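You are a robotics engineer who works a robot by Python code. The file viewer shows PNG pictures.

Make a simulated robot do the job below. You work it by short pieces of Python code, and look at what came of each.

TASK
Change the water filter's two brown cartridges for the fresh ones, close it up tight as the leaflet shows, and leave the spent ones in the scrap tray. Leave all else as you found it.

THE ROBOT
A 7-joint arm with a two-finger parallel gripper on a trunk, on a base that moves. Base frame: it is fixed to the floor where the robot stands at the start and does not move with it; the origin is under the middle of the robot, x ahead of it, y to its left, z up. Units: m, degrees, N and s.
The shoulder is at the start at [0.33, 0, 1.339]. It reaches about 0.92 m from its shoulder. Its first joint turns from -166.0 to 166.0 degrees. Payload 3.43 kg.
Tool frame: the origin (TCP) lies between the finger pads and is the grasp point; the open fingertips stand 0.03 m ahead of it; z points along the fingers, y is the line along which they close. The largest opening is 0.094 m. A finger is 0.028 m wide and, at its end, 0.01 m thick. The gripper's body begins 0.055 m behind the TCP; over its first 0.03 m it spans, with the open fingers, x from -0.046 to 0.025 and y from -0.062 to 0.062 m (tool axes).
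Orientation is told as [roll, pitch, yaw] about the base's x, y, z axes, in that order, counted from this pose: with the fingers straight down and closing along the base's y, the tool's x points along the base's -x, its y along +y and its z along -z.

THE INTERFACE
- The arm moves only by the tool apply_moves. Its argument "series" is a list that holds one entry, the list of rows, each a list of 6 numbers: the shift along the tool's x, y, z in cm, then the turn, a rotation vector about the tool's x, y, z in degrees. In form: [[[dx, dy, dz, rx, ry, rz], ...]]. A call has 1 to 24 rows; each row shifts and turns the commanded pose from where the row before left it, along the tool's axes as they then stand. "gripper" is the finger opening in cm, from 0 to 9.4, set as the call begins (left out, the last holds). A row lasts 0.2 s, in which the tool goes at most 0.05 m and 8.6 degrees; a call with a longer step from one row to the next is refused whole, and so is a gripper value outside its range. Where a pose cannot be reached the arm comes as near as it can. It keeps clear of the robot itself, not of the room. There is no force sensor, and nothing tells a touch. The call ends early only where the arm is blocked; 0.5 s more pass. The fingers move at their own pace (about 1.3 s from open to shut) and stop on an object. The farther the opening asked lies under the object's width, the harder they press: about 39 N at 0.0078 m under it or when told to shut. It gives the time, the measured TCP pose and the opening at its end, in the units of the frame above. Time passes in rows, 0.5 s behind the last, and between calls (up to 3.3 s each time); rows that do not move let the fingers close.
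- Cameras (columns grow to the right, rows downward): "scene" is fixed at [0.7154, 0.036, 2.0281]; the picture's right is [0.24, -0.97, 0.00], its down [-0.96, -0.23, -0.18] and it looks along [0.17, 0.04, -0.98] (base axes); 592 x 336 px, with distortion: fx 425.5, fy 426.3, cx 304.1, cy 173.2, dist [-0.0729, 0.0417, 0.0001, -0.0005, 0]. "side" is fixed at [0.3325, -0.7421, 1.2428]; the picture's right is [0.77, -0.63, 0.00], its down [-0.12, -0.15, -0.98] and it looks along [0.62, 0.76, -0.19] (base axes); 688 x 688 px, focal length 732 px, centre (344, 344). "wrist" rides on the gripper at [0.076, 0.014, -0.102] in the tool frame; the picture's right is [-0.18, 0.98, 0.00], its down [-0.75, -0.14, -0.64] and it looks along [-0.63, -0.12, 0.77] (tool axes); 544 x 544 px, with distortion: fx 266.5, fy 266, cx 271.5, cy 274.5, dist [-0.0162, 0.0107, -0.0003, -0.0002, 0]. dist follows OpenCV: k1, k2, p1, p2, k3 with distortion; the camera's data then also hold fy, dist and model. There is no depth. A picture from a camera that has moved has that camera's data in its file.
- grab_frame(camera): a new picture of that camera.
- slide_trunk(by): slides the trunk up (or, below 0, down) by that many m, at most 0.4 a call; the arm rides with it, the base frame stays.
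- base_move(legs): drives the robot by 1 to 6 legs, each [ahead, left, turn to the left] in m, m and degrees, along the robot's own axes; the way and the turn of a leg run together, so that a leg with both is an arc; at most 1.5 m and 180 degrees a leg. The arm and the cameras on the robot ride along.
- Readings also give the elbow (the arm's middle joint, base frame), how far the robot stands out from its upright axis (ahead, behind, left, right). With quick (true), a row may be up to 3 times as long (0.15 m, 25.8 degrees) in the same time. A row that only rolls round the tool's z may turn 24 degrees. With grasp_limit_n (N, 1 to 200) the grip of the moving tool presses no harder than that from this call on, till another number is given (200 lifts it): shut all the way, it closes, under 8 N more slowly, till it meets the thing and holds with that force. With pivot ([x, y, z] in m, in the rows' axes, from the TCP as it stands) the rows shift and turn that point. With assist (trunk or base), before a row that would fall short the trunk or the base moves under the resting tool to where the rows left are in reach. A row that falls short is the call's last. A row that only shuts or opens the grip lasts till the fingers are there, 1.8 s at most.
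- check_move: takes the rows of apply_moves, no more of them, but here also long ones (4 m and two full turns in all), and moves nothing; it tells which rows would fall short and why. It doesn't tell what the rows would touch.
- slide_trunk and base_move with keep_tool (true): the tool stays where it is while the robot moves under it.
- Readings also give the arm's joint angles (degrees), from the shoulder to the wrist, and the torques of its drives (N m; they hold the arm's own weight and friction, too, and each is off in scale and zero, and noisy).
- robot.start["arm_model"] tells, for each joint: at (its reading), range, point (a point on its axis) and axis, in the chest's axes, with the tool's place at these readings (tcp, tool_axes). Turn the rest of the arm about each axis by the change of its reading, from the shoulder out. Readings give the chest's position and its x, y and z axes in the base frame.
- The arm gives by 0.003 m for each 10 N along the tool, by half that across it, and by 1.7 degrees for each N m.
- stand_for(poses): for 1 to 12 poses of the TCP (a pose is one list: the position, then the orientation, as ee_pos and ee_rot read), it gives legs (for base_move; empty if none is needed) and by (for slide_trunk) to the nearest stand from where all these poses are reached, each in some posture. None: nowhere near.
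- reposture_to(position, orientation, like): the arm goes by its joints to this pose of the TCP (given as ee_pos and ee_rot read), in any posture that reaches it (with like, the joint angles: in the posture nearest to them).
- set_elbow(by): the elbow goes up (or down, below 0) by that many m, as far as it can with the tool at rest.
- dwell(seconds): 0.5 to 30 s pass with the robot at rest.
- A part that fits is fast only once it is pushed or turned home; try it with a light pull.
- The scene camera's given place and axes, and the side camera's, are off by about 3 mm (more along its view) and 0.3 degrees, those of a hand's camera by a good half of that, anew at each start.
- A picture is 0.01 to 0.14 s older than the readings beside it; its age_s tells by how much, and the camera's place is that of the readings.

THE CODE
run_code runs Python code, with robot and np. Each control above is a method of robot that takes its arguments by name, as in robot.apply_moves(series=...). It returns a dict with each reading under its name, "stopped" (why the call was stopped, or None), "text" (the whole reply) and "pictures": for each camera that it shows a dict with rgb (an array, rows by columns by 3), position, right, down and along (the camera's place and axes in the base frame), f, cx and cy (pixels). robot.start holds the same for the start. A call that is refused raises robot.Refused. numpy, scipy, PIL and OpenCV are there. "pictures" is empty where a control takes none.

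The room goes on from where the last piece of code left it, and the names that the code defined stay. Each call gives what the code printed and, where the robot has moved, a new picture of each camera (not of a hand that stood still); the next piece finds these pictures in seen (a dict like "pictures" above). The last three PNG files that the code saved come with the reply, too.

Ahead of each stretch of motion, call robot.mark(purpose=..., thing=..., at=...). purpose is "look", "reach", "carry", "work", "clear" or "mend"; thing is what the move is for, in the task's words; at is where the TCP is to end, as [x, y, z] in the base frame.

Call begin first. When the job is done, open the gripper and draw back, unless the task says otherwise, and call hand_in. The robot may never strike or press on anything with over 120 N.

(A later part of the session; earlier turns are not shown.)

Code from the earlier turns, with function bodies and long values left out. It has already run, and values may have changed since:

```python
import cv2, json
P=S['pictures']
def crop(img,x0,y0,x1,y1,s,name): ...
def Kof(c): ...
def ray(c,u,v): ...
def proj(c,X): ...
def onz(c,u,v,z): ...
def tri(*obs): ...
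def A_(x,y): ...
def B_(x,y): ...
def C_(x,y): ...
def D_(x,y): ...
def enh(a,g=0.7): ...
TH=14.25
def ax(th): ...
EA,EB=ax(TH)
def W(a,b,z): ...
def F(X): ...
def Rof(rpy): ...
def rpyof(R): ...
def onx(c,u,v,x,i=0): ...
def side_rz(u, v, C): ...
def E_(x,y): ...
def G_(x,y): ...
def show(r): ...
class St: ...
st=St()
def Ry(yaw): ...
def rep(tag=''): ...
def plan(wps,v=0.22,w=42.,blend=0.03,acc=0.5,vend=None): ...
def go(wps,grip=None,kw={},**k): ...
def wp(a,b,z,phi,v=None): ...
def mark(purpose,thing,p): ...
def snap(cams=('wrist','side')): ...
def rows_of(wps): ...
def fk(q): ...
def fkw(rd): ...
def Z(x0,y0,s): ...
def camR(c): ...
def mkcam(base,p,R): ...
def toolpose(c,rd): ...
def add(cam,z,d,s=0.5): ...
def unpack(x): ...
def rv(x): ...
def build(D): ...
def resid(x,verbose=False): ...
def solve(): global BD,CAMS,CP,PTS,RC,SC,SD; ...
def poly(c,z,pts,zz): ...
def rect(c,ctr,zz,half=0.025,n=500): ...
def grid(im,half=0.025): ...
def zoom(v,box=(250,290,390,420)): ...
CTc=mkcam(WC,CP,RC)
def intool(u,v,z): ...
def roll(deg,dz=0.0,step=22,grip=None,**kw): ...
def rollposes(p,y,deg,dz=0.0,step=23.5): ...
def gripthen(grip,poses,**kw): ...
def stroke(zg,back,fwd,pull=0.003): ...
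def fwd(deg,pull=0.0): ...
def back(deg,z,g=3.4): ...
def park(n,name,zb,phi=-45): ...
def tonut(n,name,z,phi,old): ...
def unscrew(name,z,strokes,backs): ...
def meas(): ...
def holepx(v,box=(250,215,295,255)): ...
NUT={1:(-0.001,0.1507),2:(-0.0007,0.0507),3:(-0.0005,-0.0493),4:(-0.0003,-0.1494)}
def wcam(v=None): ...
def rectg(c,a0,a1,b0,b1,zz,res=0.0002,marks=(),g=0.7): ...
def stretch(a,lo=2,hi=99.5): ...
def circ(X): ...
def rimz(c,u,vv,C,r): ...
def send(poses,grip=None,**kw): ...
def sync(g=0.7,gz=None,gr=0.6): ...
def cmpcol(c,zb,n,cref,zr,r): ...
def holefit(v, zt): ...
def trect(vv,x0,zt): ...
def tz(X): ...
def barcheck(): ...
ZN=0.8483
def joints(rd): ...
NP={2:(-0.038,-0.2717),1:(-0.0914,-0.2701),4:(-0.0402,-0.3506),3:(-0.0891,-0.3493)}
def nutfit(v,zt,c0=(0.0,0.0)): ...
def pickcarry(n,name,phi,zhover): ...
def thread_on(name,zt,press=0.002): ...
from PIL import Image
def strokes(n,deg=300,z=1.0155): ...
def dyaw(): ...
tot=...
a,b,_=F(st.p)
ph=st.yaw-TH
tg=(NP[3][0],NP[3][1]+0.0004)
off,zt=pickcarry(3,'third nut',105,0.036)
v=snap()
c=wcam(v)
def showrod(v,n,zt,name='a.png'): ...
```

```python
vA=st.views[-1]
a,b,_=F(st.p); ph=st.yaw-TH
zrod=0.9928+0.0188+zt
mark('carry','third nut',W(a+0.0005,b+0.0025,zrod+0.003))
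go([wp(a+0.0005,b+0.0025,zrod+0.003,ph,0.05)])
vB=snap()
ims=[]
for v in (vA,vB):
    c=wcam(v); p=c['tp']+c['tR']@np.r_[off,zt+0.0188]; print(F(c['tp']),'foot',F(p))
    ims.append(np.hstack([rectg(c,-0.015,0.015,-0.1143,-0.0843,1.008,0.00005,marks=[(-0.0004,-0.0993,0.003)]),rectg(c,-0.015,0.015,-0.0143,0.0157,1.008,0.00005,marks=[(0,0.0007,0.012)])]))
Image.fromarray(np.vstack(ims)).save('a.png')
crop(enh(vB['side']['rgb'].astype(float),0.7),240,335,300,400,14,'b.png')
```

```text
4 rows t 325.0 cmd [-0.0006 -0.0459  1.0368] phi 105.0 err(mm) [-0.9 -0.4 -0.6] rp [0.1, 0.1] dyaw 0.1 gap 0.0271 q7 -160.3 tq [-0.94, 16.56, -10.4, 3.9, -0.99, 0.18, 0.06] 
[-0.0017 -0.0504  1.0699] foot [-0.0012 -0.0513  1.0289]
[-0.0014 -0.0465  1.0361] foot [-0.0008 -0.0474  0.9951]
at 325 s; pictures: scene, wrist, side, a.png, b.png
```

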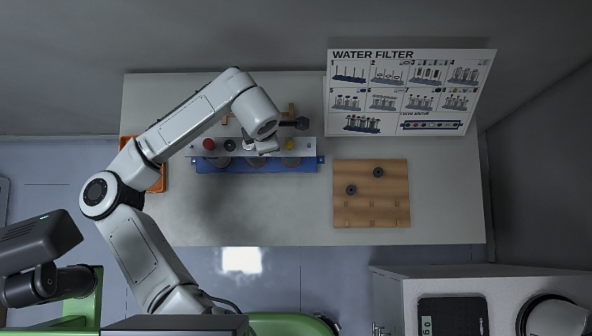

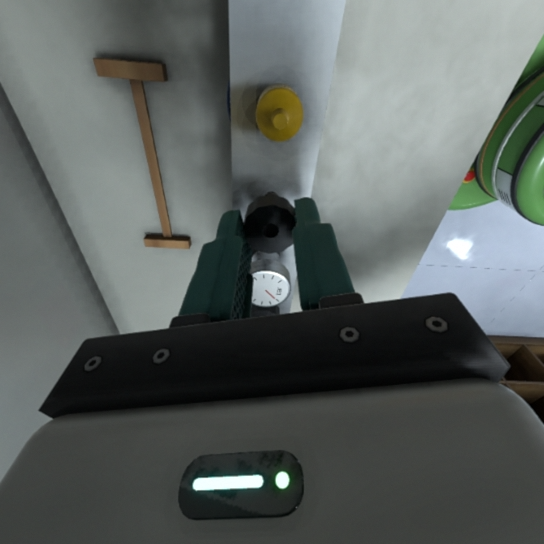

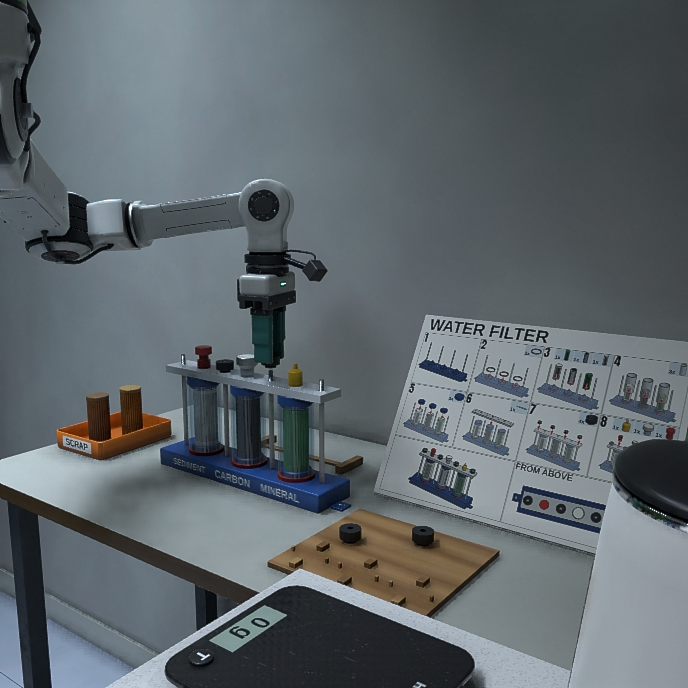

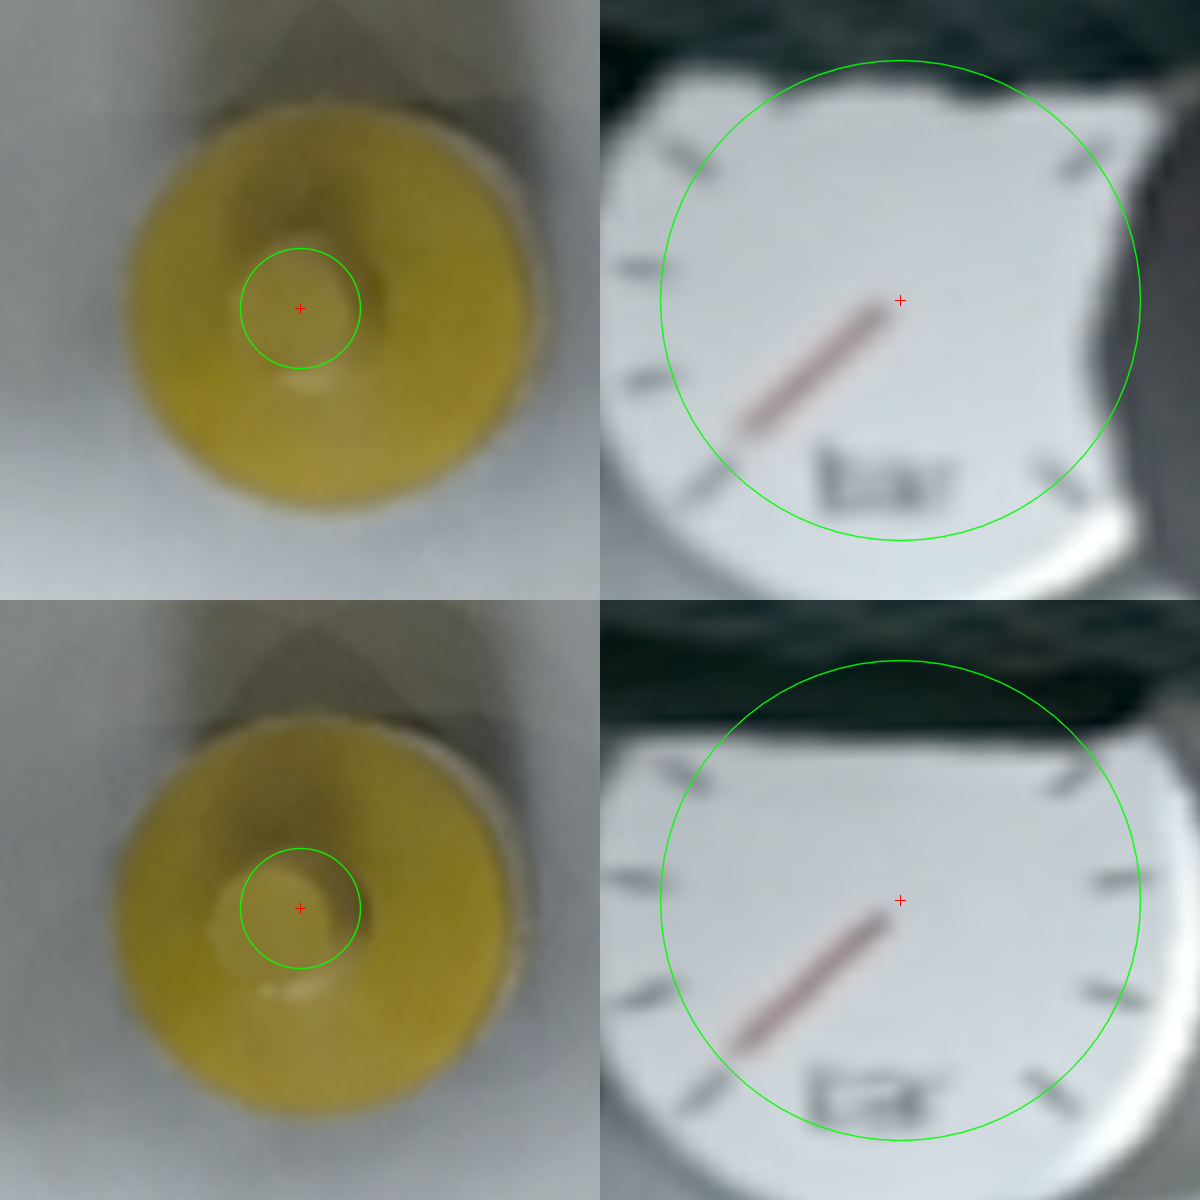

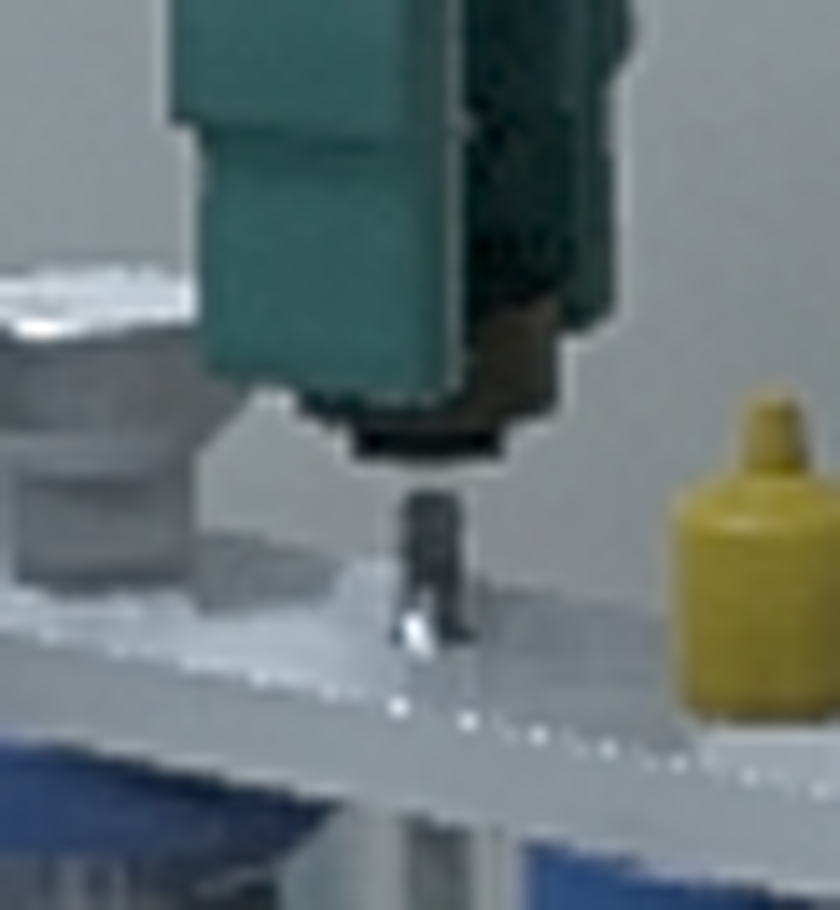

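```python
def offF(off,phi):
    d=Ry(TH+phi)@np.r_[off,0]; return np.array([d@EA,d@EB])
def land(name,off,zt,da,db,turn=-9,press=0.0025):
    a,b,z=F(st.p); ph=st.yaw-TH; ctr=np.array([a+da,b+db])+offF(off,ph)
    ez=wcam()['tp'][2]-st.p[2]
    zrod=0.9928+0.0188+zt-ez
    mark('work',name,W(*ctr,0.9928+zt))
    zs=[z-0.0005,zrod+0.0003,zrod-0.0015,zrod-0.0033,zrod-0.0048]; fr=[0,0.1,0.4,0.7,1.0]
    send([(W(*(ctr-offF(off,ph+turn*f)),zz),TH+ph+turn*f) for zz,f in zip(zs,fr)]); rep('landed')
    v=snap(); e=wcam(v)['tp'][2]-st.p[2]-ez; print('held up by',round(e*1e3,1))
    if e<0.0016:
        a,b,z=F(st.p)
        go([wp(a,b,0.9928+zt+0.0042-press-ez,st.yaw-TH,0.025)]); v=snap(); print('nut top',wcam(v)['tp'][2]-zt); return True
    return False
ok=land('third nut',off,zt,0.0001,-0.0007); print(ok)
zoom(st.views[-1],(215,300,335,400))
```

```text
landed t 326.4 cmd [-0.0004 -0.0465  1.0297] phi 96.0 err(mm) [ 0.4  0.2 -1.4] rp [0.0, 0.1] dyaw -0.1 gap 0.0271 q7 -151.3 tq [-0.36, 16.7, -9.66, 2.81, -0.97, 0.22, 0.14] 
held up by -0.0
3 rows t 327.1 cmd [-0.0004 -0.0465  1.0174] phi 96.0 err(mm) [ 0.8 -0.6  1.7] rp [0.0, 0.1] dyaw -0.1 gap 0.0271 q7 -150.9 tq [-0.78, 14.82, -8.01, 3.53, -0.65, 0.22, 0.04] 
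nut top 0.9969345628349919
True
at 327 s; pictures: scene, wrist, side, a.png, b.png
```

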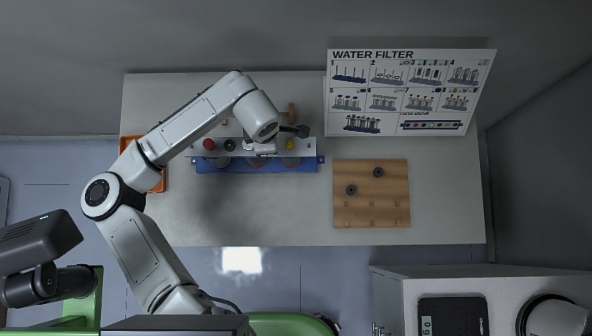

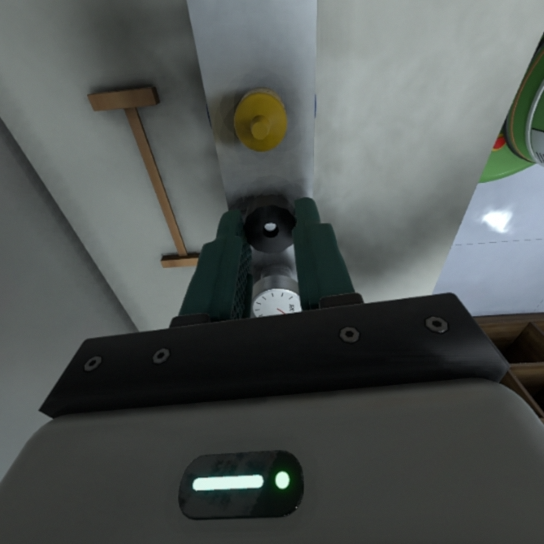

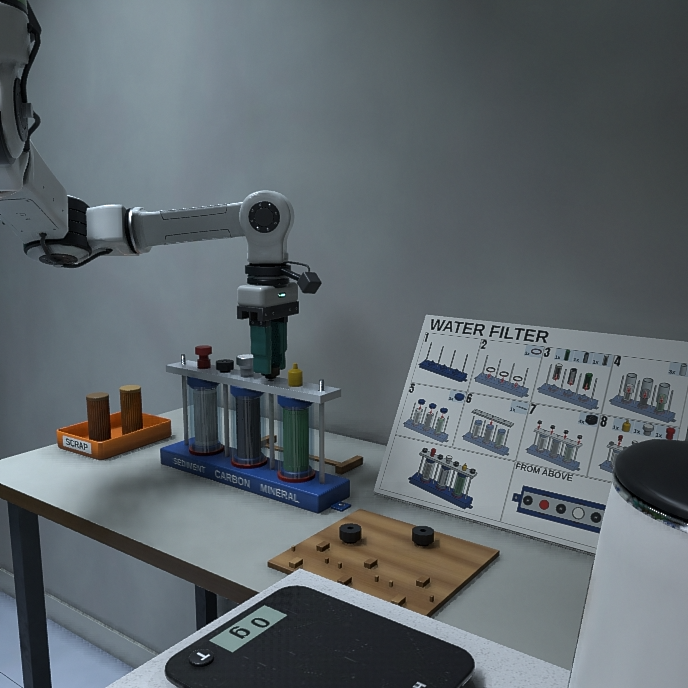

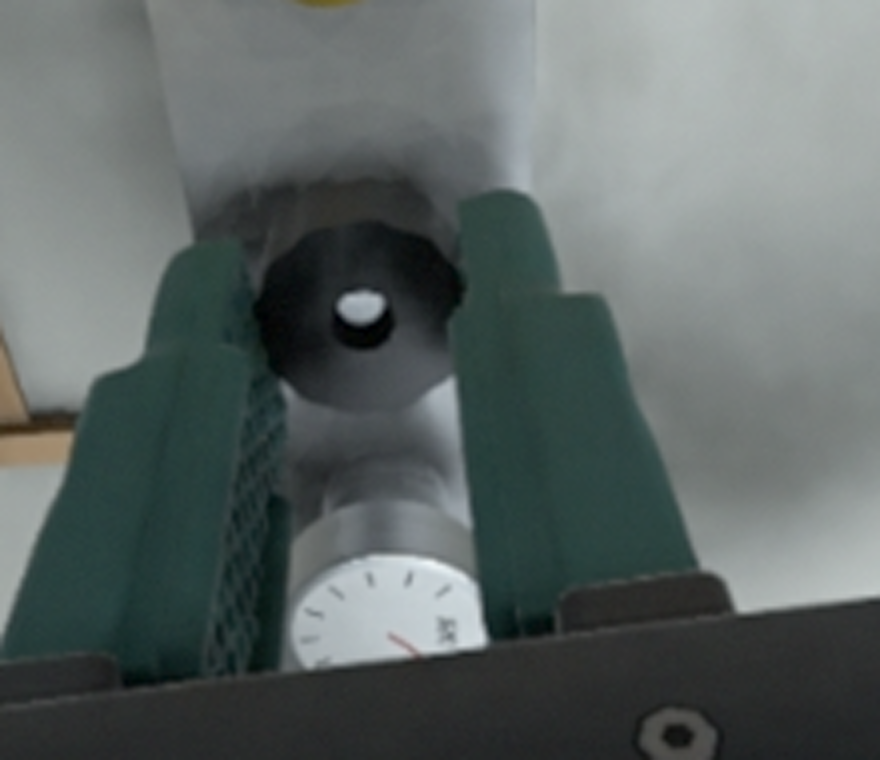

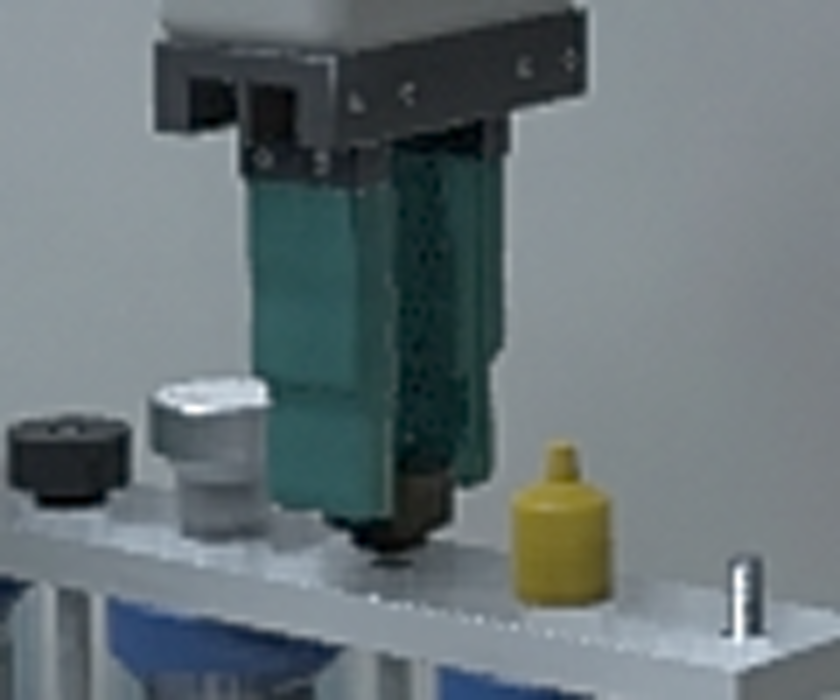

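```python
def first_stroke(off,phi_end):
    a,b,z=F(st.p); ph=st.yaw-TH; ctr=np.array([a,b])+offF(off,ph); deg=phi_end-ph
    ps=[(W(*(ctr-offF(off,y-TH)),p[2]),y) for p,y in rollposes(st.p,st.yaw,deg,0.00125*deg/360)]
    try: send(ps)
    except robot.Refused as e:
        print('refused',e); send(rollposes(st.p,st.yaw,deg,0.00125*deg/360))
    rep('stroke 1'); return ctr
def rewind(ctr,deg,z,g=3.4):
    ps=rollposes(st.p,st.yaw,deg,z-st.p[2]); d=W(*ctr,0)-st.p; d[2]=0; N=len(ps)
    ps=[(p+d*min(1,(i+1)/5),y) for i,(p,y) in enumerate(ps)]
    gripthen(g,ps); rep('back')
def loose(): return abs(dyaw())<1.2 and not st.last['stopped'] and abs(st.last['joint torques'][6])<0.28 and st.last['finger_gap']<0.0275
def axis_err():
    v=snap(); c=wcam(v); print('    tp',F(c['tp']),'cmd',F(st.p)); return c
ctr=first_stroke(off,-225); c=axis_err(); print('nut top',c['tp'][2]-zt, nutfit(st.views[-1],zt))
zoom(st.views[-1],(215,300,335,400))
```

```text
stroke 1 t 330.5 cmd [-0.0009 -0.0471  1.0163] phi -225.0 err(mm) [ 0.8 -0.8  0.9] rp [0.2, 0.0] dyaw 0.0 gap 0.0271 q7 164.2 tq [-0.25, 17.8, -8.68, 1.3, -0.85, 0.14, 0.08] 
    tp [-0.0005 -0.0479  1.0177] cmd [-0.0009 -0.0471  1.0163]
nut top 0.9954947755026029 [ 0.0012 -0.0004]
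at 330 s; pictures: scene, wrist, side, a.png, b.png
```

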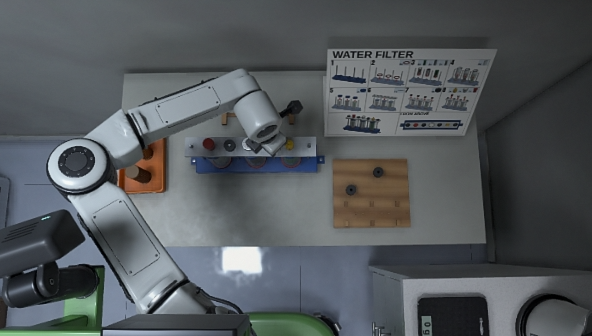

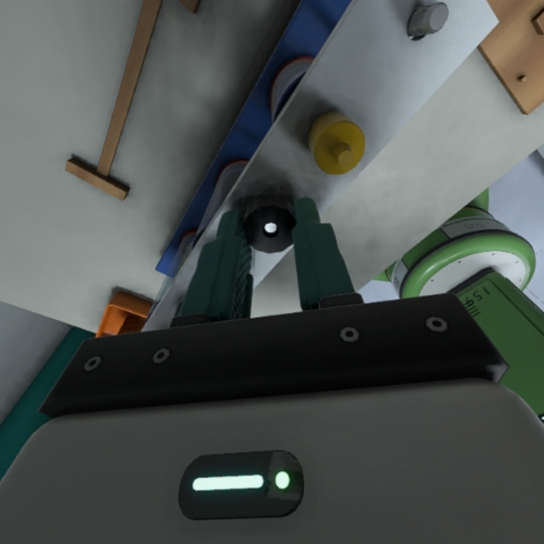

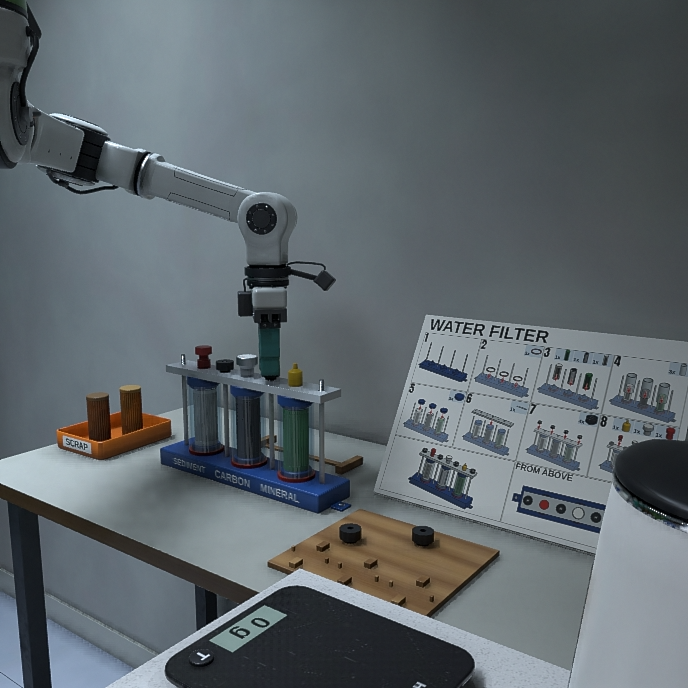

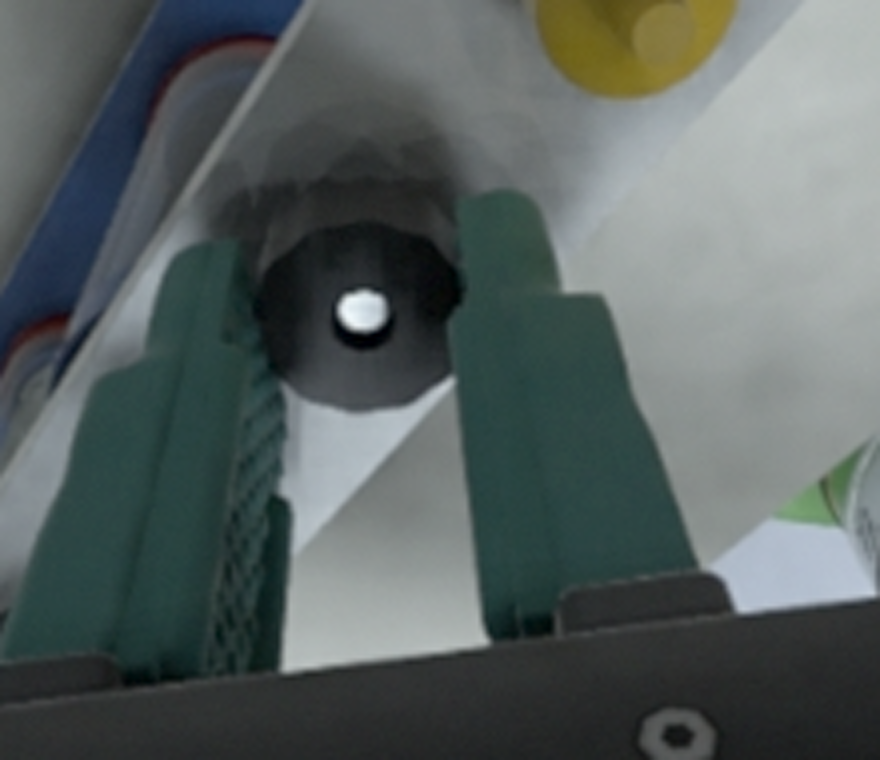

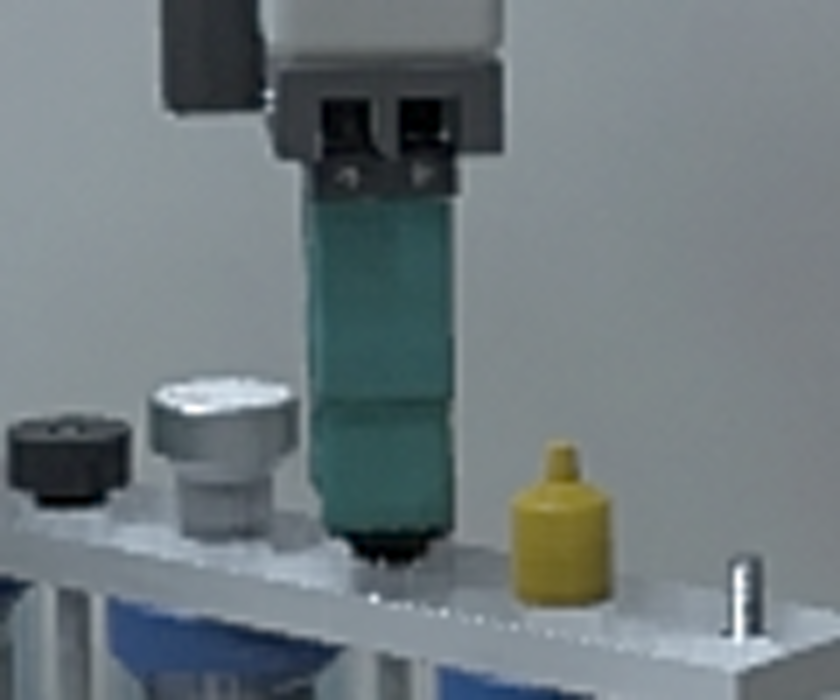

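```python
ctr=ctr+np.array([-0.0003,-0.0004])
def recentre(ctr,n,c,k=0.5):
    # nudge the stroke axis towards the rod, from the rod's place in the wrist picture
    return ctr
tot=321
for deg in (300,270):
    rewind(ctr,deg,1.0166); c=axis_err()
    fwd(-deg); tot+=deg; rep(str(tot)); c=axis_err(); print(nutfit(st.views[-1],c['tp'][2]-0.9928-(1139-tot)/360*0.00125))
    if not loose(): break
zoom(st.views[-1],(215,300,335,400))
```

```text
back t 334.3 cmd [-0.0002 -0.0479  1.0166] phi 75.0 err(mm) [ 0.1 -1.4 -0.4] rp [0.0, 0.0] dyaw 0.2 gap 0.0344 q7 -131.6 tq [-1.05, 17.61, -10.07, 3.75, -1.05, 0.13, 0.1] 
    tp [-0.0005 -0.0488  1.0164] cmd [-0.0002 -0.0479  1.0166]
621 t 338.4 cmd [-0.0002 -0.0479  1.0156] phi -225.0 err(mm) [ 0.2 -0.5  0.2] rp [0.0, -0.2] dyaw 0.0 gap 0.0269 q7 163.9 tq [-0.27, 18.09, -10.06, 1.17, -0.78, 0.35, 0.09] 
    tp [-0.0003 -0.049   1.0157] cmd [-0.0002 -0.0479  1.0156]
[-0.0006 -0.0006]
back t 342.1 cmd [-0.0002 -0.0479  1.0166] phi 45.0 err(mm) [-0.2 -0.4 -1.5] rp [0.0, 0.2] dyaw 0.1 gap 0.0339 q7 -102.5 tq [-0.36, 17.1, -10.34, 2.96, -0.97, 0.1, 0.01] 
    tp [-0.0009 -0.0477  1.0152] cmd [-0.0002 -0.0479  1.0166]
891 t 345.7 cmd [-0.0002 -0.0479  1.0157] phi -225.0 err(mm) [ 0.8 -0.8 -0.1] rp [0.0, -0.1] dyaw -0.1 gap 0.027 q7 164.2 tq [-1.1, 18.24, -9.81, 1.13, -0.55, 0.17, -0.01] 
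    tp [ 0.     -0.0489  1.0152] cmd [-0.0002 -0.0479  1.0157]
[-0.0012 -0.0004]
at 346 s; pictures: scene, wrist, side, a.png, b.png
```

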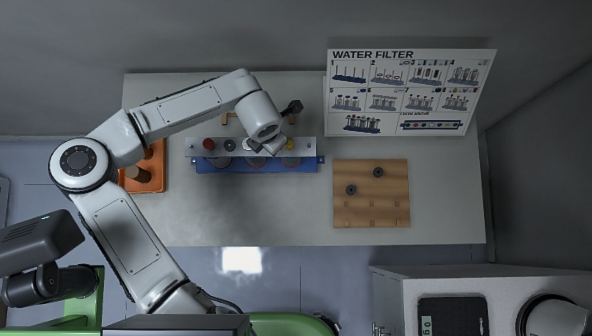

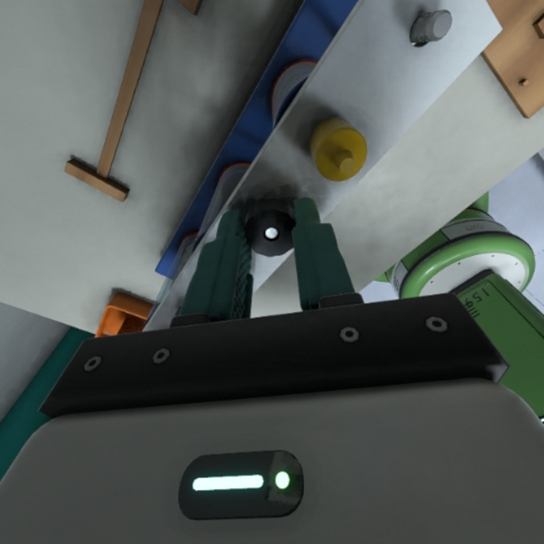

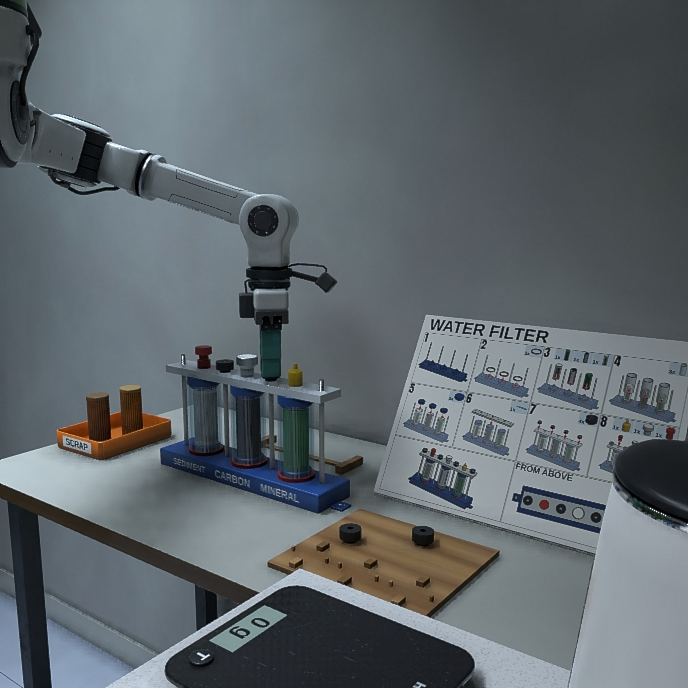

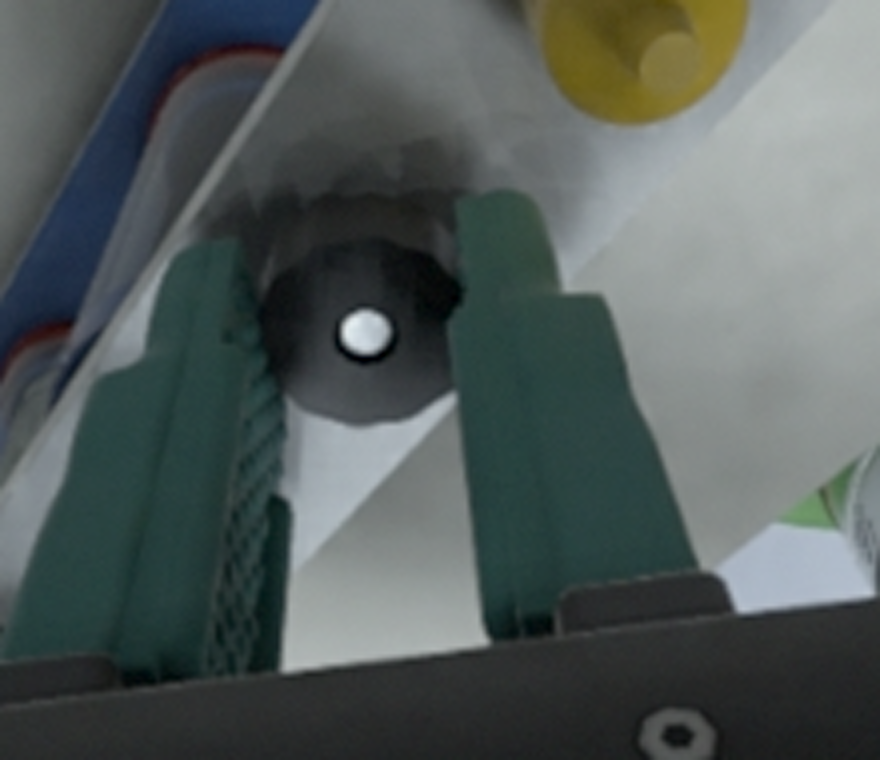

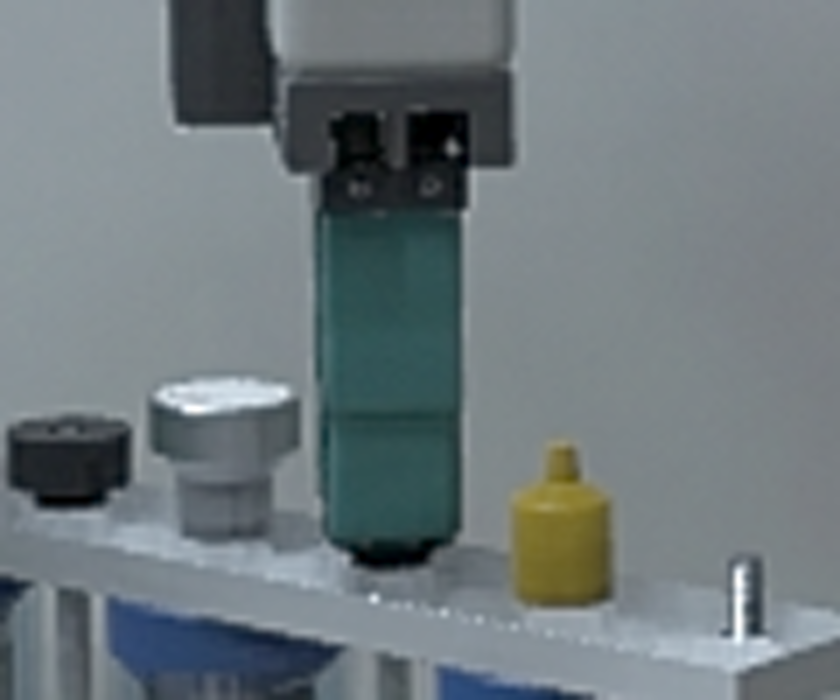

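```python
def finish(ctr,tot,span,first,z=1.0166,step=17):
    rewind(ctr,span,z); c=axis_err()
    fwd(-first); done=first; rep(str(tot+done))
    while done<span-1:
        if st.last['finger_gap']>0.0276 or st.last['stopped'] or st.last['joint torques'][6]>0.8: return True,tot+done
        d=min(step if st.last['joint torques'][6]>0.26 else 45,span-done)
        roll(-d,-0.00125*d/360); done+=d; rep(str(tot+done))
    return st.last['finger_gap']>0.0276,tot+done
print(finish(ctr,tot,300,220))
c=axis_err(); zoom(st.views[-1],(215,300,335,400))
```

```text
back t 349.4 cmd [-0.0002 -0.0479  1.0166] phi 75.0 err(mm) [-0.1  0.9  0.4] rp [0.1, 0.1] dyaw 0.2 gap 0.0339 q7 -131.8 tq [-0.9, 17.4, -9.95, 3.8, -1.05, 0.09, 0.03] 
    tp [-0.001  -0.0473  1.0166] cmd [-0.0002 -0.0479  1.0166]
1111 t 352.6 cmd [-0.0002 -0.0479  1.0158] phi -145.0 err(mm) [ 0.2 -2.4 -0.9] rp [0.0, -0.3] dyaw 0.4 gap 0.0272 q7 84.2 tq [-1.83, 18.17, -8.18, 2.52, -1.02, -0.64, 0.3] 
1128 t 353.3 cmd [-0.0002 -0.0479  1.0158] phi -162.0 err(mm) [ 0.2 -2.2 -0.9] rp [0.1, -0.1] dyaw 0.2 gap 0.0272 q7 101.3 tq [-1.74, 18.42, -8.33, 2.28, -0.92, -0.43, 0.25] 
1173 t 354.4 cmd [-0.0002 -0.0479  1.0156] phi -207.0 err(mm) [ 0.1 -1.9 -0.8] rp [0.2, -0.1] dyaw 0.8 gap 0.0272 q7 145.6 tq [0.07, 16.98, -8.59, 1.32, -0.48, 0.27, 0.45] 
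1190 t 355.3 cmd [-0.0002 -0.0479  1.0156] phi -224.0 err(mm) [ 0.5 -1.9 -0.9] rp [0.1, -0.1] dyaw 0.9 gap 0.0272 q7 162.4 tq [-0.89, 18.22, -10.02, 1.51, -0.48, 0.37, 0.48] 
(False, 1190)
    tp [ 0.0001 -0.049   1.015 ] cmd [-0.0002 -0.0479  1.0156]
at 355 s; pictures: scene, wrist, side, a.png, b.png
```

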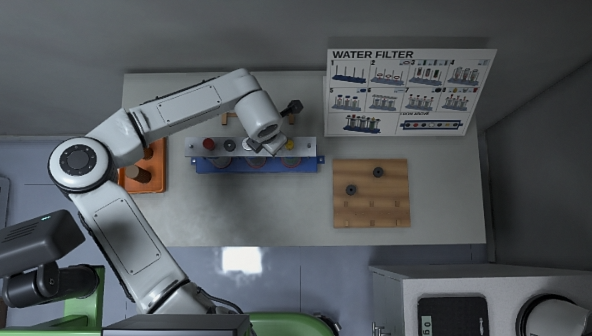

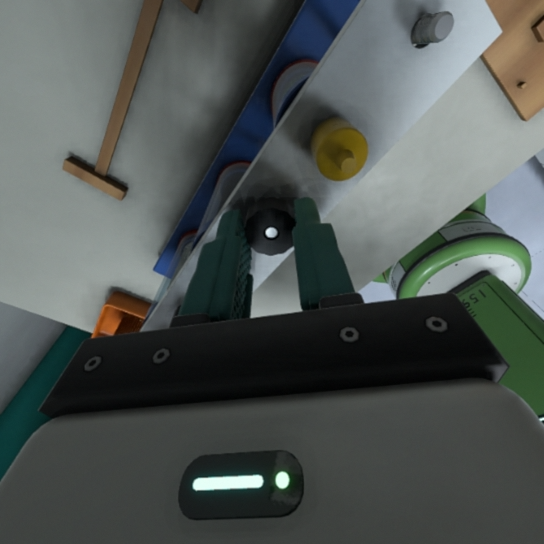

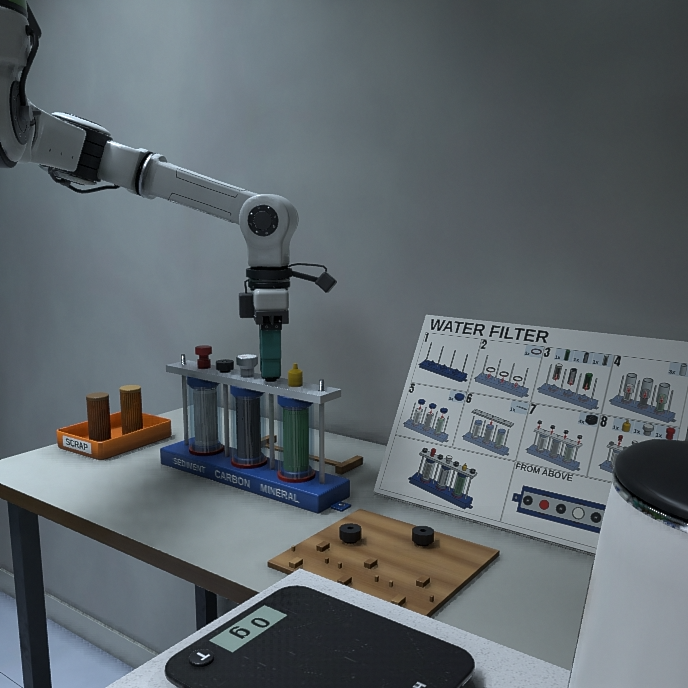

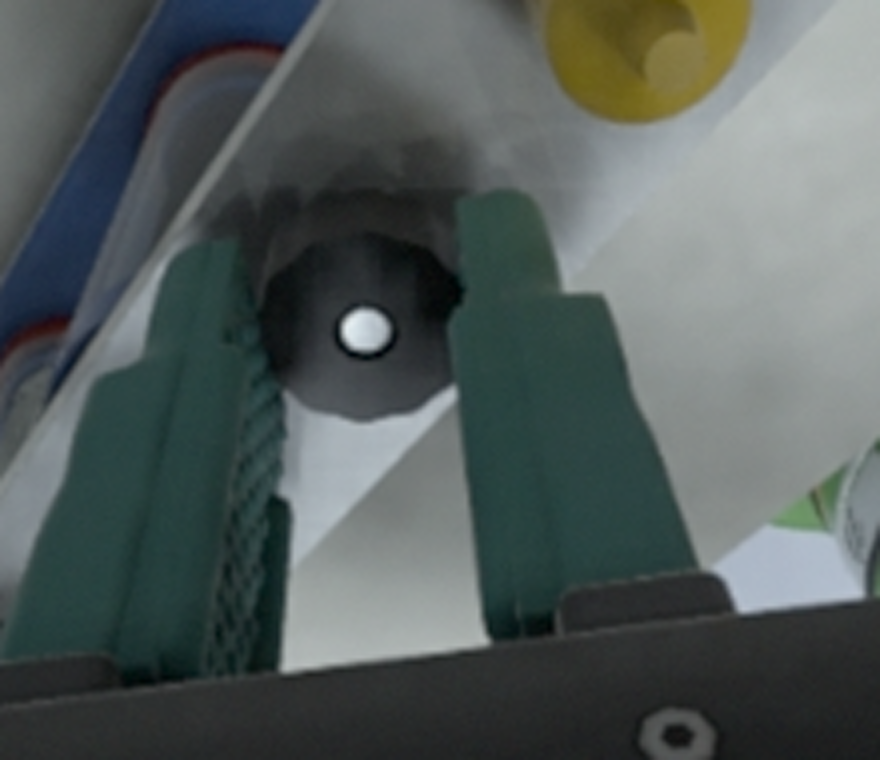

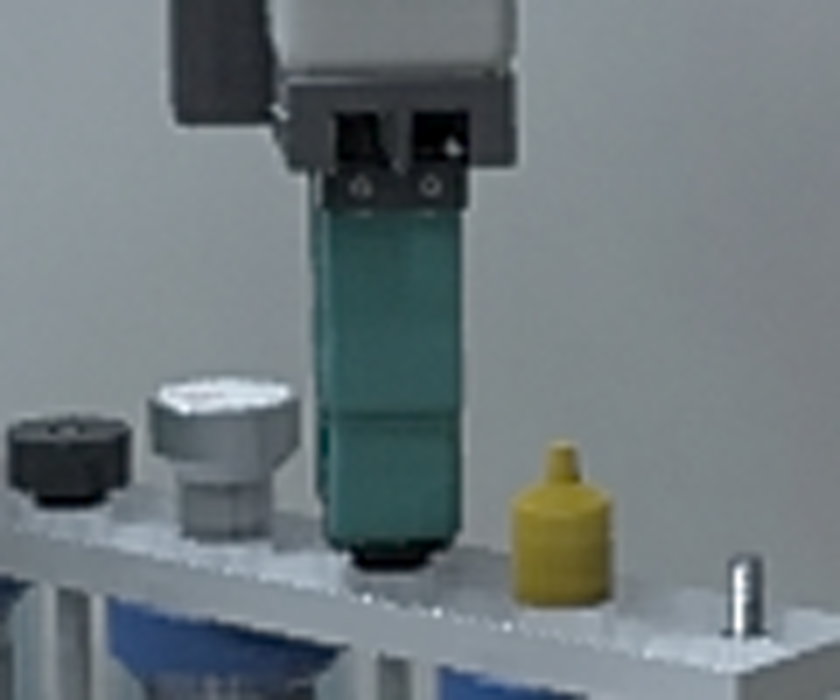

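```python
tot=1190
print(finish(ctr,tot,90,17))
c=axis_err(); zoom(st.views[-1],(215,300,335,400))
```

```text
back t 357.2 cmd [-0.0002 -0.0479  1.0166] phi -134.0 err(mm) [-0.5 -1.3 -1.6] rp [0.1, 0.0] dyaw 0.2 gap 0.034 q7 73.0 tq [-0.93, 17.74, -10.28, 1.44, -0.99, 0.01, 0.09] 
    tp [-0.0003 -0.0491  1.0155] cmd [-0.0002 -0.0479  1.0166]
1207 t 358.6 cmd [-0.0002 -0.0479  1.0165] phi -151.0 err(mm) [-0.2 -1.  -0.5] rp [0.3, -0.1] dyaw 1.2 gap 0.0274 q7 89.0 tq [-2.29, 18.97, -9.16, 2.68, -0.84, -0.63, 0.61] 
1224 t 359.3 cmd [-0.0002 -0.0479  1.0165] phi -168.0 err(mm) [-0.4 -1.1 -0.4] rp [0.5, 0.0] dyaw 1.2 gap 0.0275 q7 106.1 tq [-1.62, 19.21, -9.56, 2.14, -1.0, -0.59, 0.52] 
1241 t 360.0 cmd [-0.0002 -0.0479  1.0164] phi -185.0 err(mm) [-0.8 -1.3 -1.3] rp [0.2, 0.2] dyaw 0.3 gap 0.0275 q7 123.4 tq [-1.04, 18.34, -10.47, 2.02, -1.0, 0.04, 0.3] 
1258 t 360.7 cmd [-0.0002 -0.0479  1.0164] phi -202.0 err(mm) [-0.3 -1.2 -1.3] rp [0.1, 0.0] dyaw 0.6 gap 0.0279 q7 140.3 tq [-0.27, 17.83, -9.78, 1.52, -0.74, 0.1, 0.43] 
(True, 1258)
    tp [-0.0006 -0.0491  1.0157] cmd [-0.0002 -0.0479  1.0164]
at 361 s; pictures: scene, wrist, side, a.png, b.png
```

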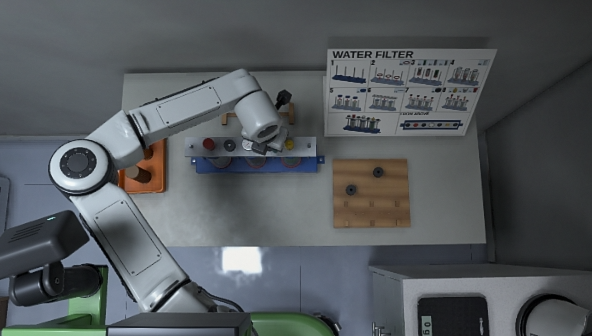

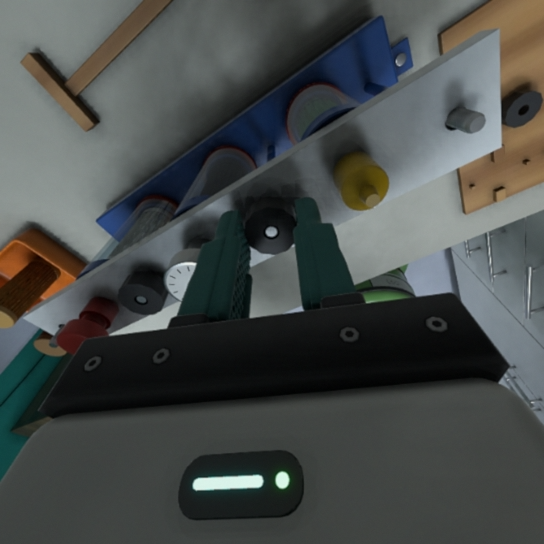

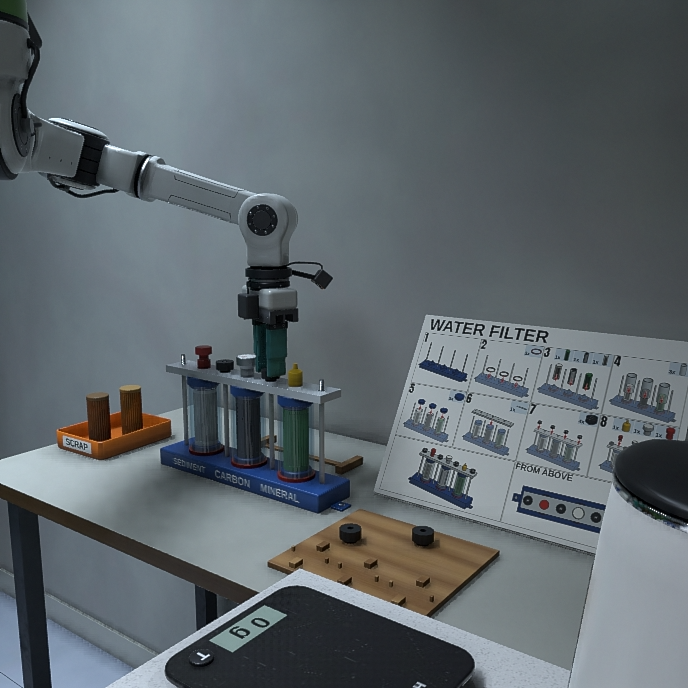

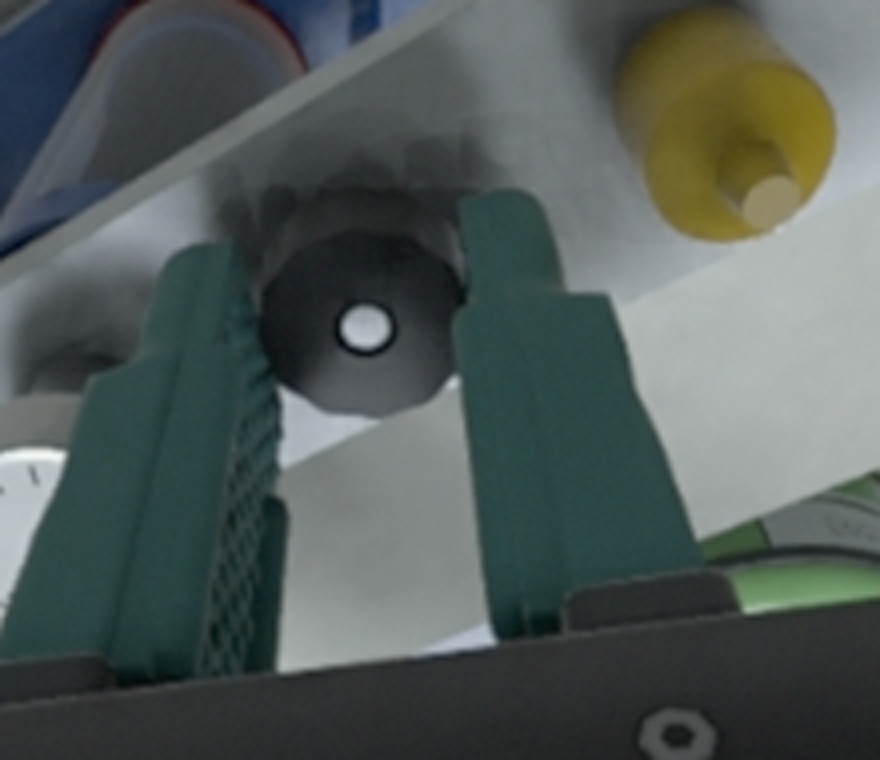

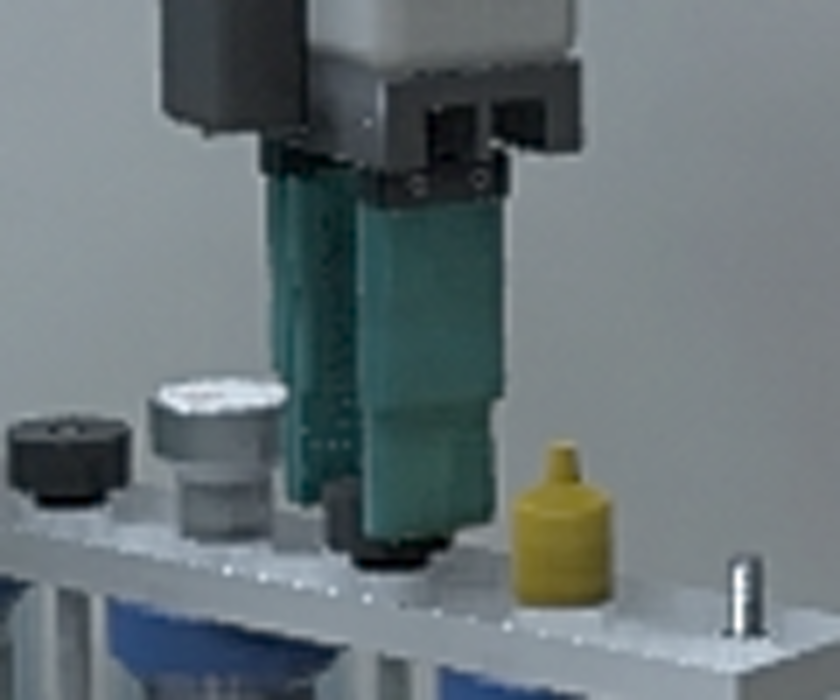

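```python
for i,v in enumerate(st.views):
    p,y=v['cmd']; f=F(p)
    if abs(f[0])<0.01 and 1.0<f[2]<1.03 and (i<25 or i>78): print(i,f,round(y-TH,1),v['read']['finger_gap'],v['read']['clock'])
```

```text
2 [-0.0005 -0.1485  1.0115] -225.0 0.0271 11.7
3 [-0.0005 -0.1485  1.0122] -105.0 0.0271 13.6
4 [-0.0005 -0.1485  1.015 ] 75.0 0.0271 15.9
5 [-0.0005 -0.1485  1.0125] -225.0 0.036 19.8
6 [-0.0005 -0.1485  1.0155] -75.0 0.0271 22.4
7 [-0.0005 -0.1485  1.0163] 75.0 0.0271 24.3
8 [-0.0005 -0.1485  1.0175] -75.0 0.0268 31.0
9 [-0.0005 -0.1485  1.0181] 75.0 0.0268 32.9
10 [-0.0005 -0.1485  1.0188] 105.0 0.0268 41.4
12 [-0.0005 -0.0488  1.015 ] -225.0 0.0351 53.8
13 [-0.0005 -0.0488  1.0161] -225.0 0.0341 62.4
14 [-0.0005 -0.0488  1.0219] 75.0 0.0271 80.3
16 [-0.0007  0.0515  1.015 ] -195.0 0.0352 90.3
17 [-0.0007  0.0515  1.0218] 75.0 0.0269 116.5
19 [-0.0008  0.1515  1.014 ] -195.0 0.0351 126.4
20 [-0.001   0.1507  1.0213] 75.0 0.027 152.5
79 [-0.0003  0.0523  1.0278] 92.9 0.0271 279.6
80 [0.0002 0.0513 1.0162] 93.0 0.0271 280.3
81 [0.0002 0.0513 1.0152] -195.0 0.0271 283.7
82 [0.0002 0.0513 1.0145] -195.0 0.027 291.4
83 [0.0002 0.0513 1.0145] -195.0 0.0272 299.3
84 [0.0002 0.0513 1.0154] -70.0 0.0271 307.4
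85 [0.0002 0.0513 1.0153] -110.0 0.0271 310.4
86 [0.0002 0.0513 1.0151] -161.0 0.0279 312.6
92 [-0.0004 -0.0465  1.0297] 96.0 0.0271 326.4
93 [-0.0004 -0.0465  1.0174] 96.0 0.0271 327.1
94 [-0.0009 -0.0471  1.0163] -225.0 0.0271 330.5
95 [-0.0002 -0.0479  1.0166] 75.0 0.0344 334.3
96 [-0.0002 -0.0479  1.0156] -225.0 0.0269 338.4
97 [-0.0002 -0.0479  1.0166] 45.0 0.0339 342.1
98 [-0.0002 -0.0479  1.0157] -225.0 0.027 345.7
99 [-0.0002 -0.0479  1.0166] 75.0 0.0339 349.4
100 [-0.0002 -0.0479  1.0156] -224.0 0.0272 355.3
101 [-0.0002 -0.0479  1.0166] -134.0 0.034 357.2
102 [-0.0002 -0.0479  1.0164] -202.0 0.0279 360.7
at 361 s; pictures: none, as the robot has not moved
```

```python
def flush(v,show=False):
    zt=wcam(v)['tp'][2]-0.9928
    im=cv2.GaussianBlur(v['wrist']['rgb'].astype(np.float32).mean(2),(0,0),0.4)
    c0=nutfit(v,zt); res=0.00005
    X,Y=np.meshgrid(np.arange(0.007,-0.007,-res)+c0[0],np.arange(-0.007,0.007,res)+c0[1],indexing='ij')
    uv=proj(CTc,np.c_[X.ravel(),Y.ravel(),np.full(X.size,zt)]).reshape(X.shape+(2,)).astype(np.float32)
    R=cv2.remap(v['wrist']['rgb'],uv[...,0],uv[...,1],cv2.INTER_CUBIC)
    out=enh(R.astype(float),0.55).copy()
    cv2.circle(out,(140,140),86,(0,255,0),1); cv2.circle(out,(140,140),65,(255,0,0),1)
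    return out
rows=[[2,12,98,100,102],[16,83,84,85,86]]
Image.fromarray(np.vstack([np.hstack([flush(st.views[i])[:280,:280] for i in r]) for r in rows])).save('a.png')
s0=P['side']['rgb']; s1=st.views[-1]['side']['rgb']
Image.fromarray(np.vstack([cv2.resize(enh(s.astype(float),0.7)[335:410,155:350],None,fx=7,fy=7,interpolation=cv2.INTER_CUBIC) for s in (s0,s1)])).save('b.png')
```

```text
at 361 s; pictures: a.png, b.png
```

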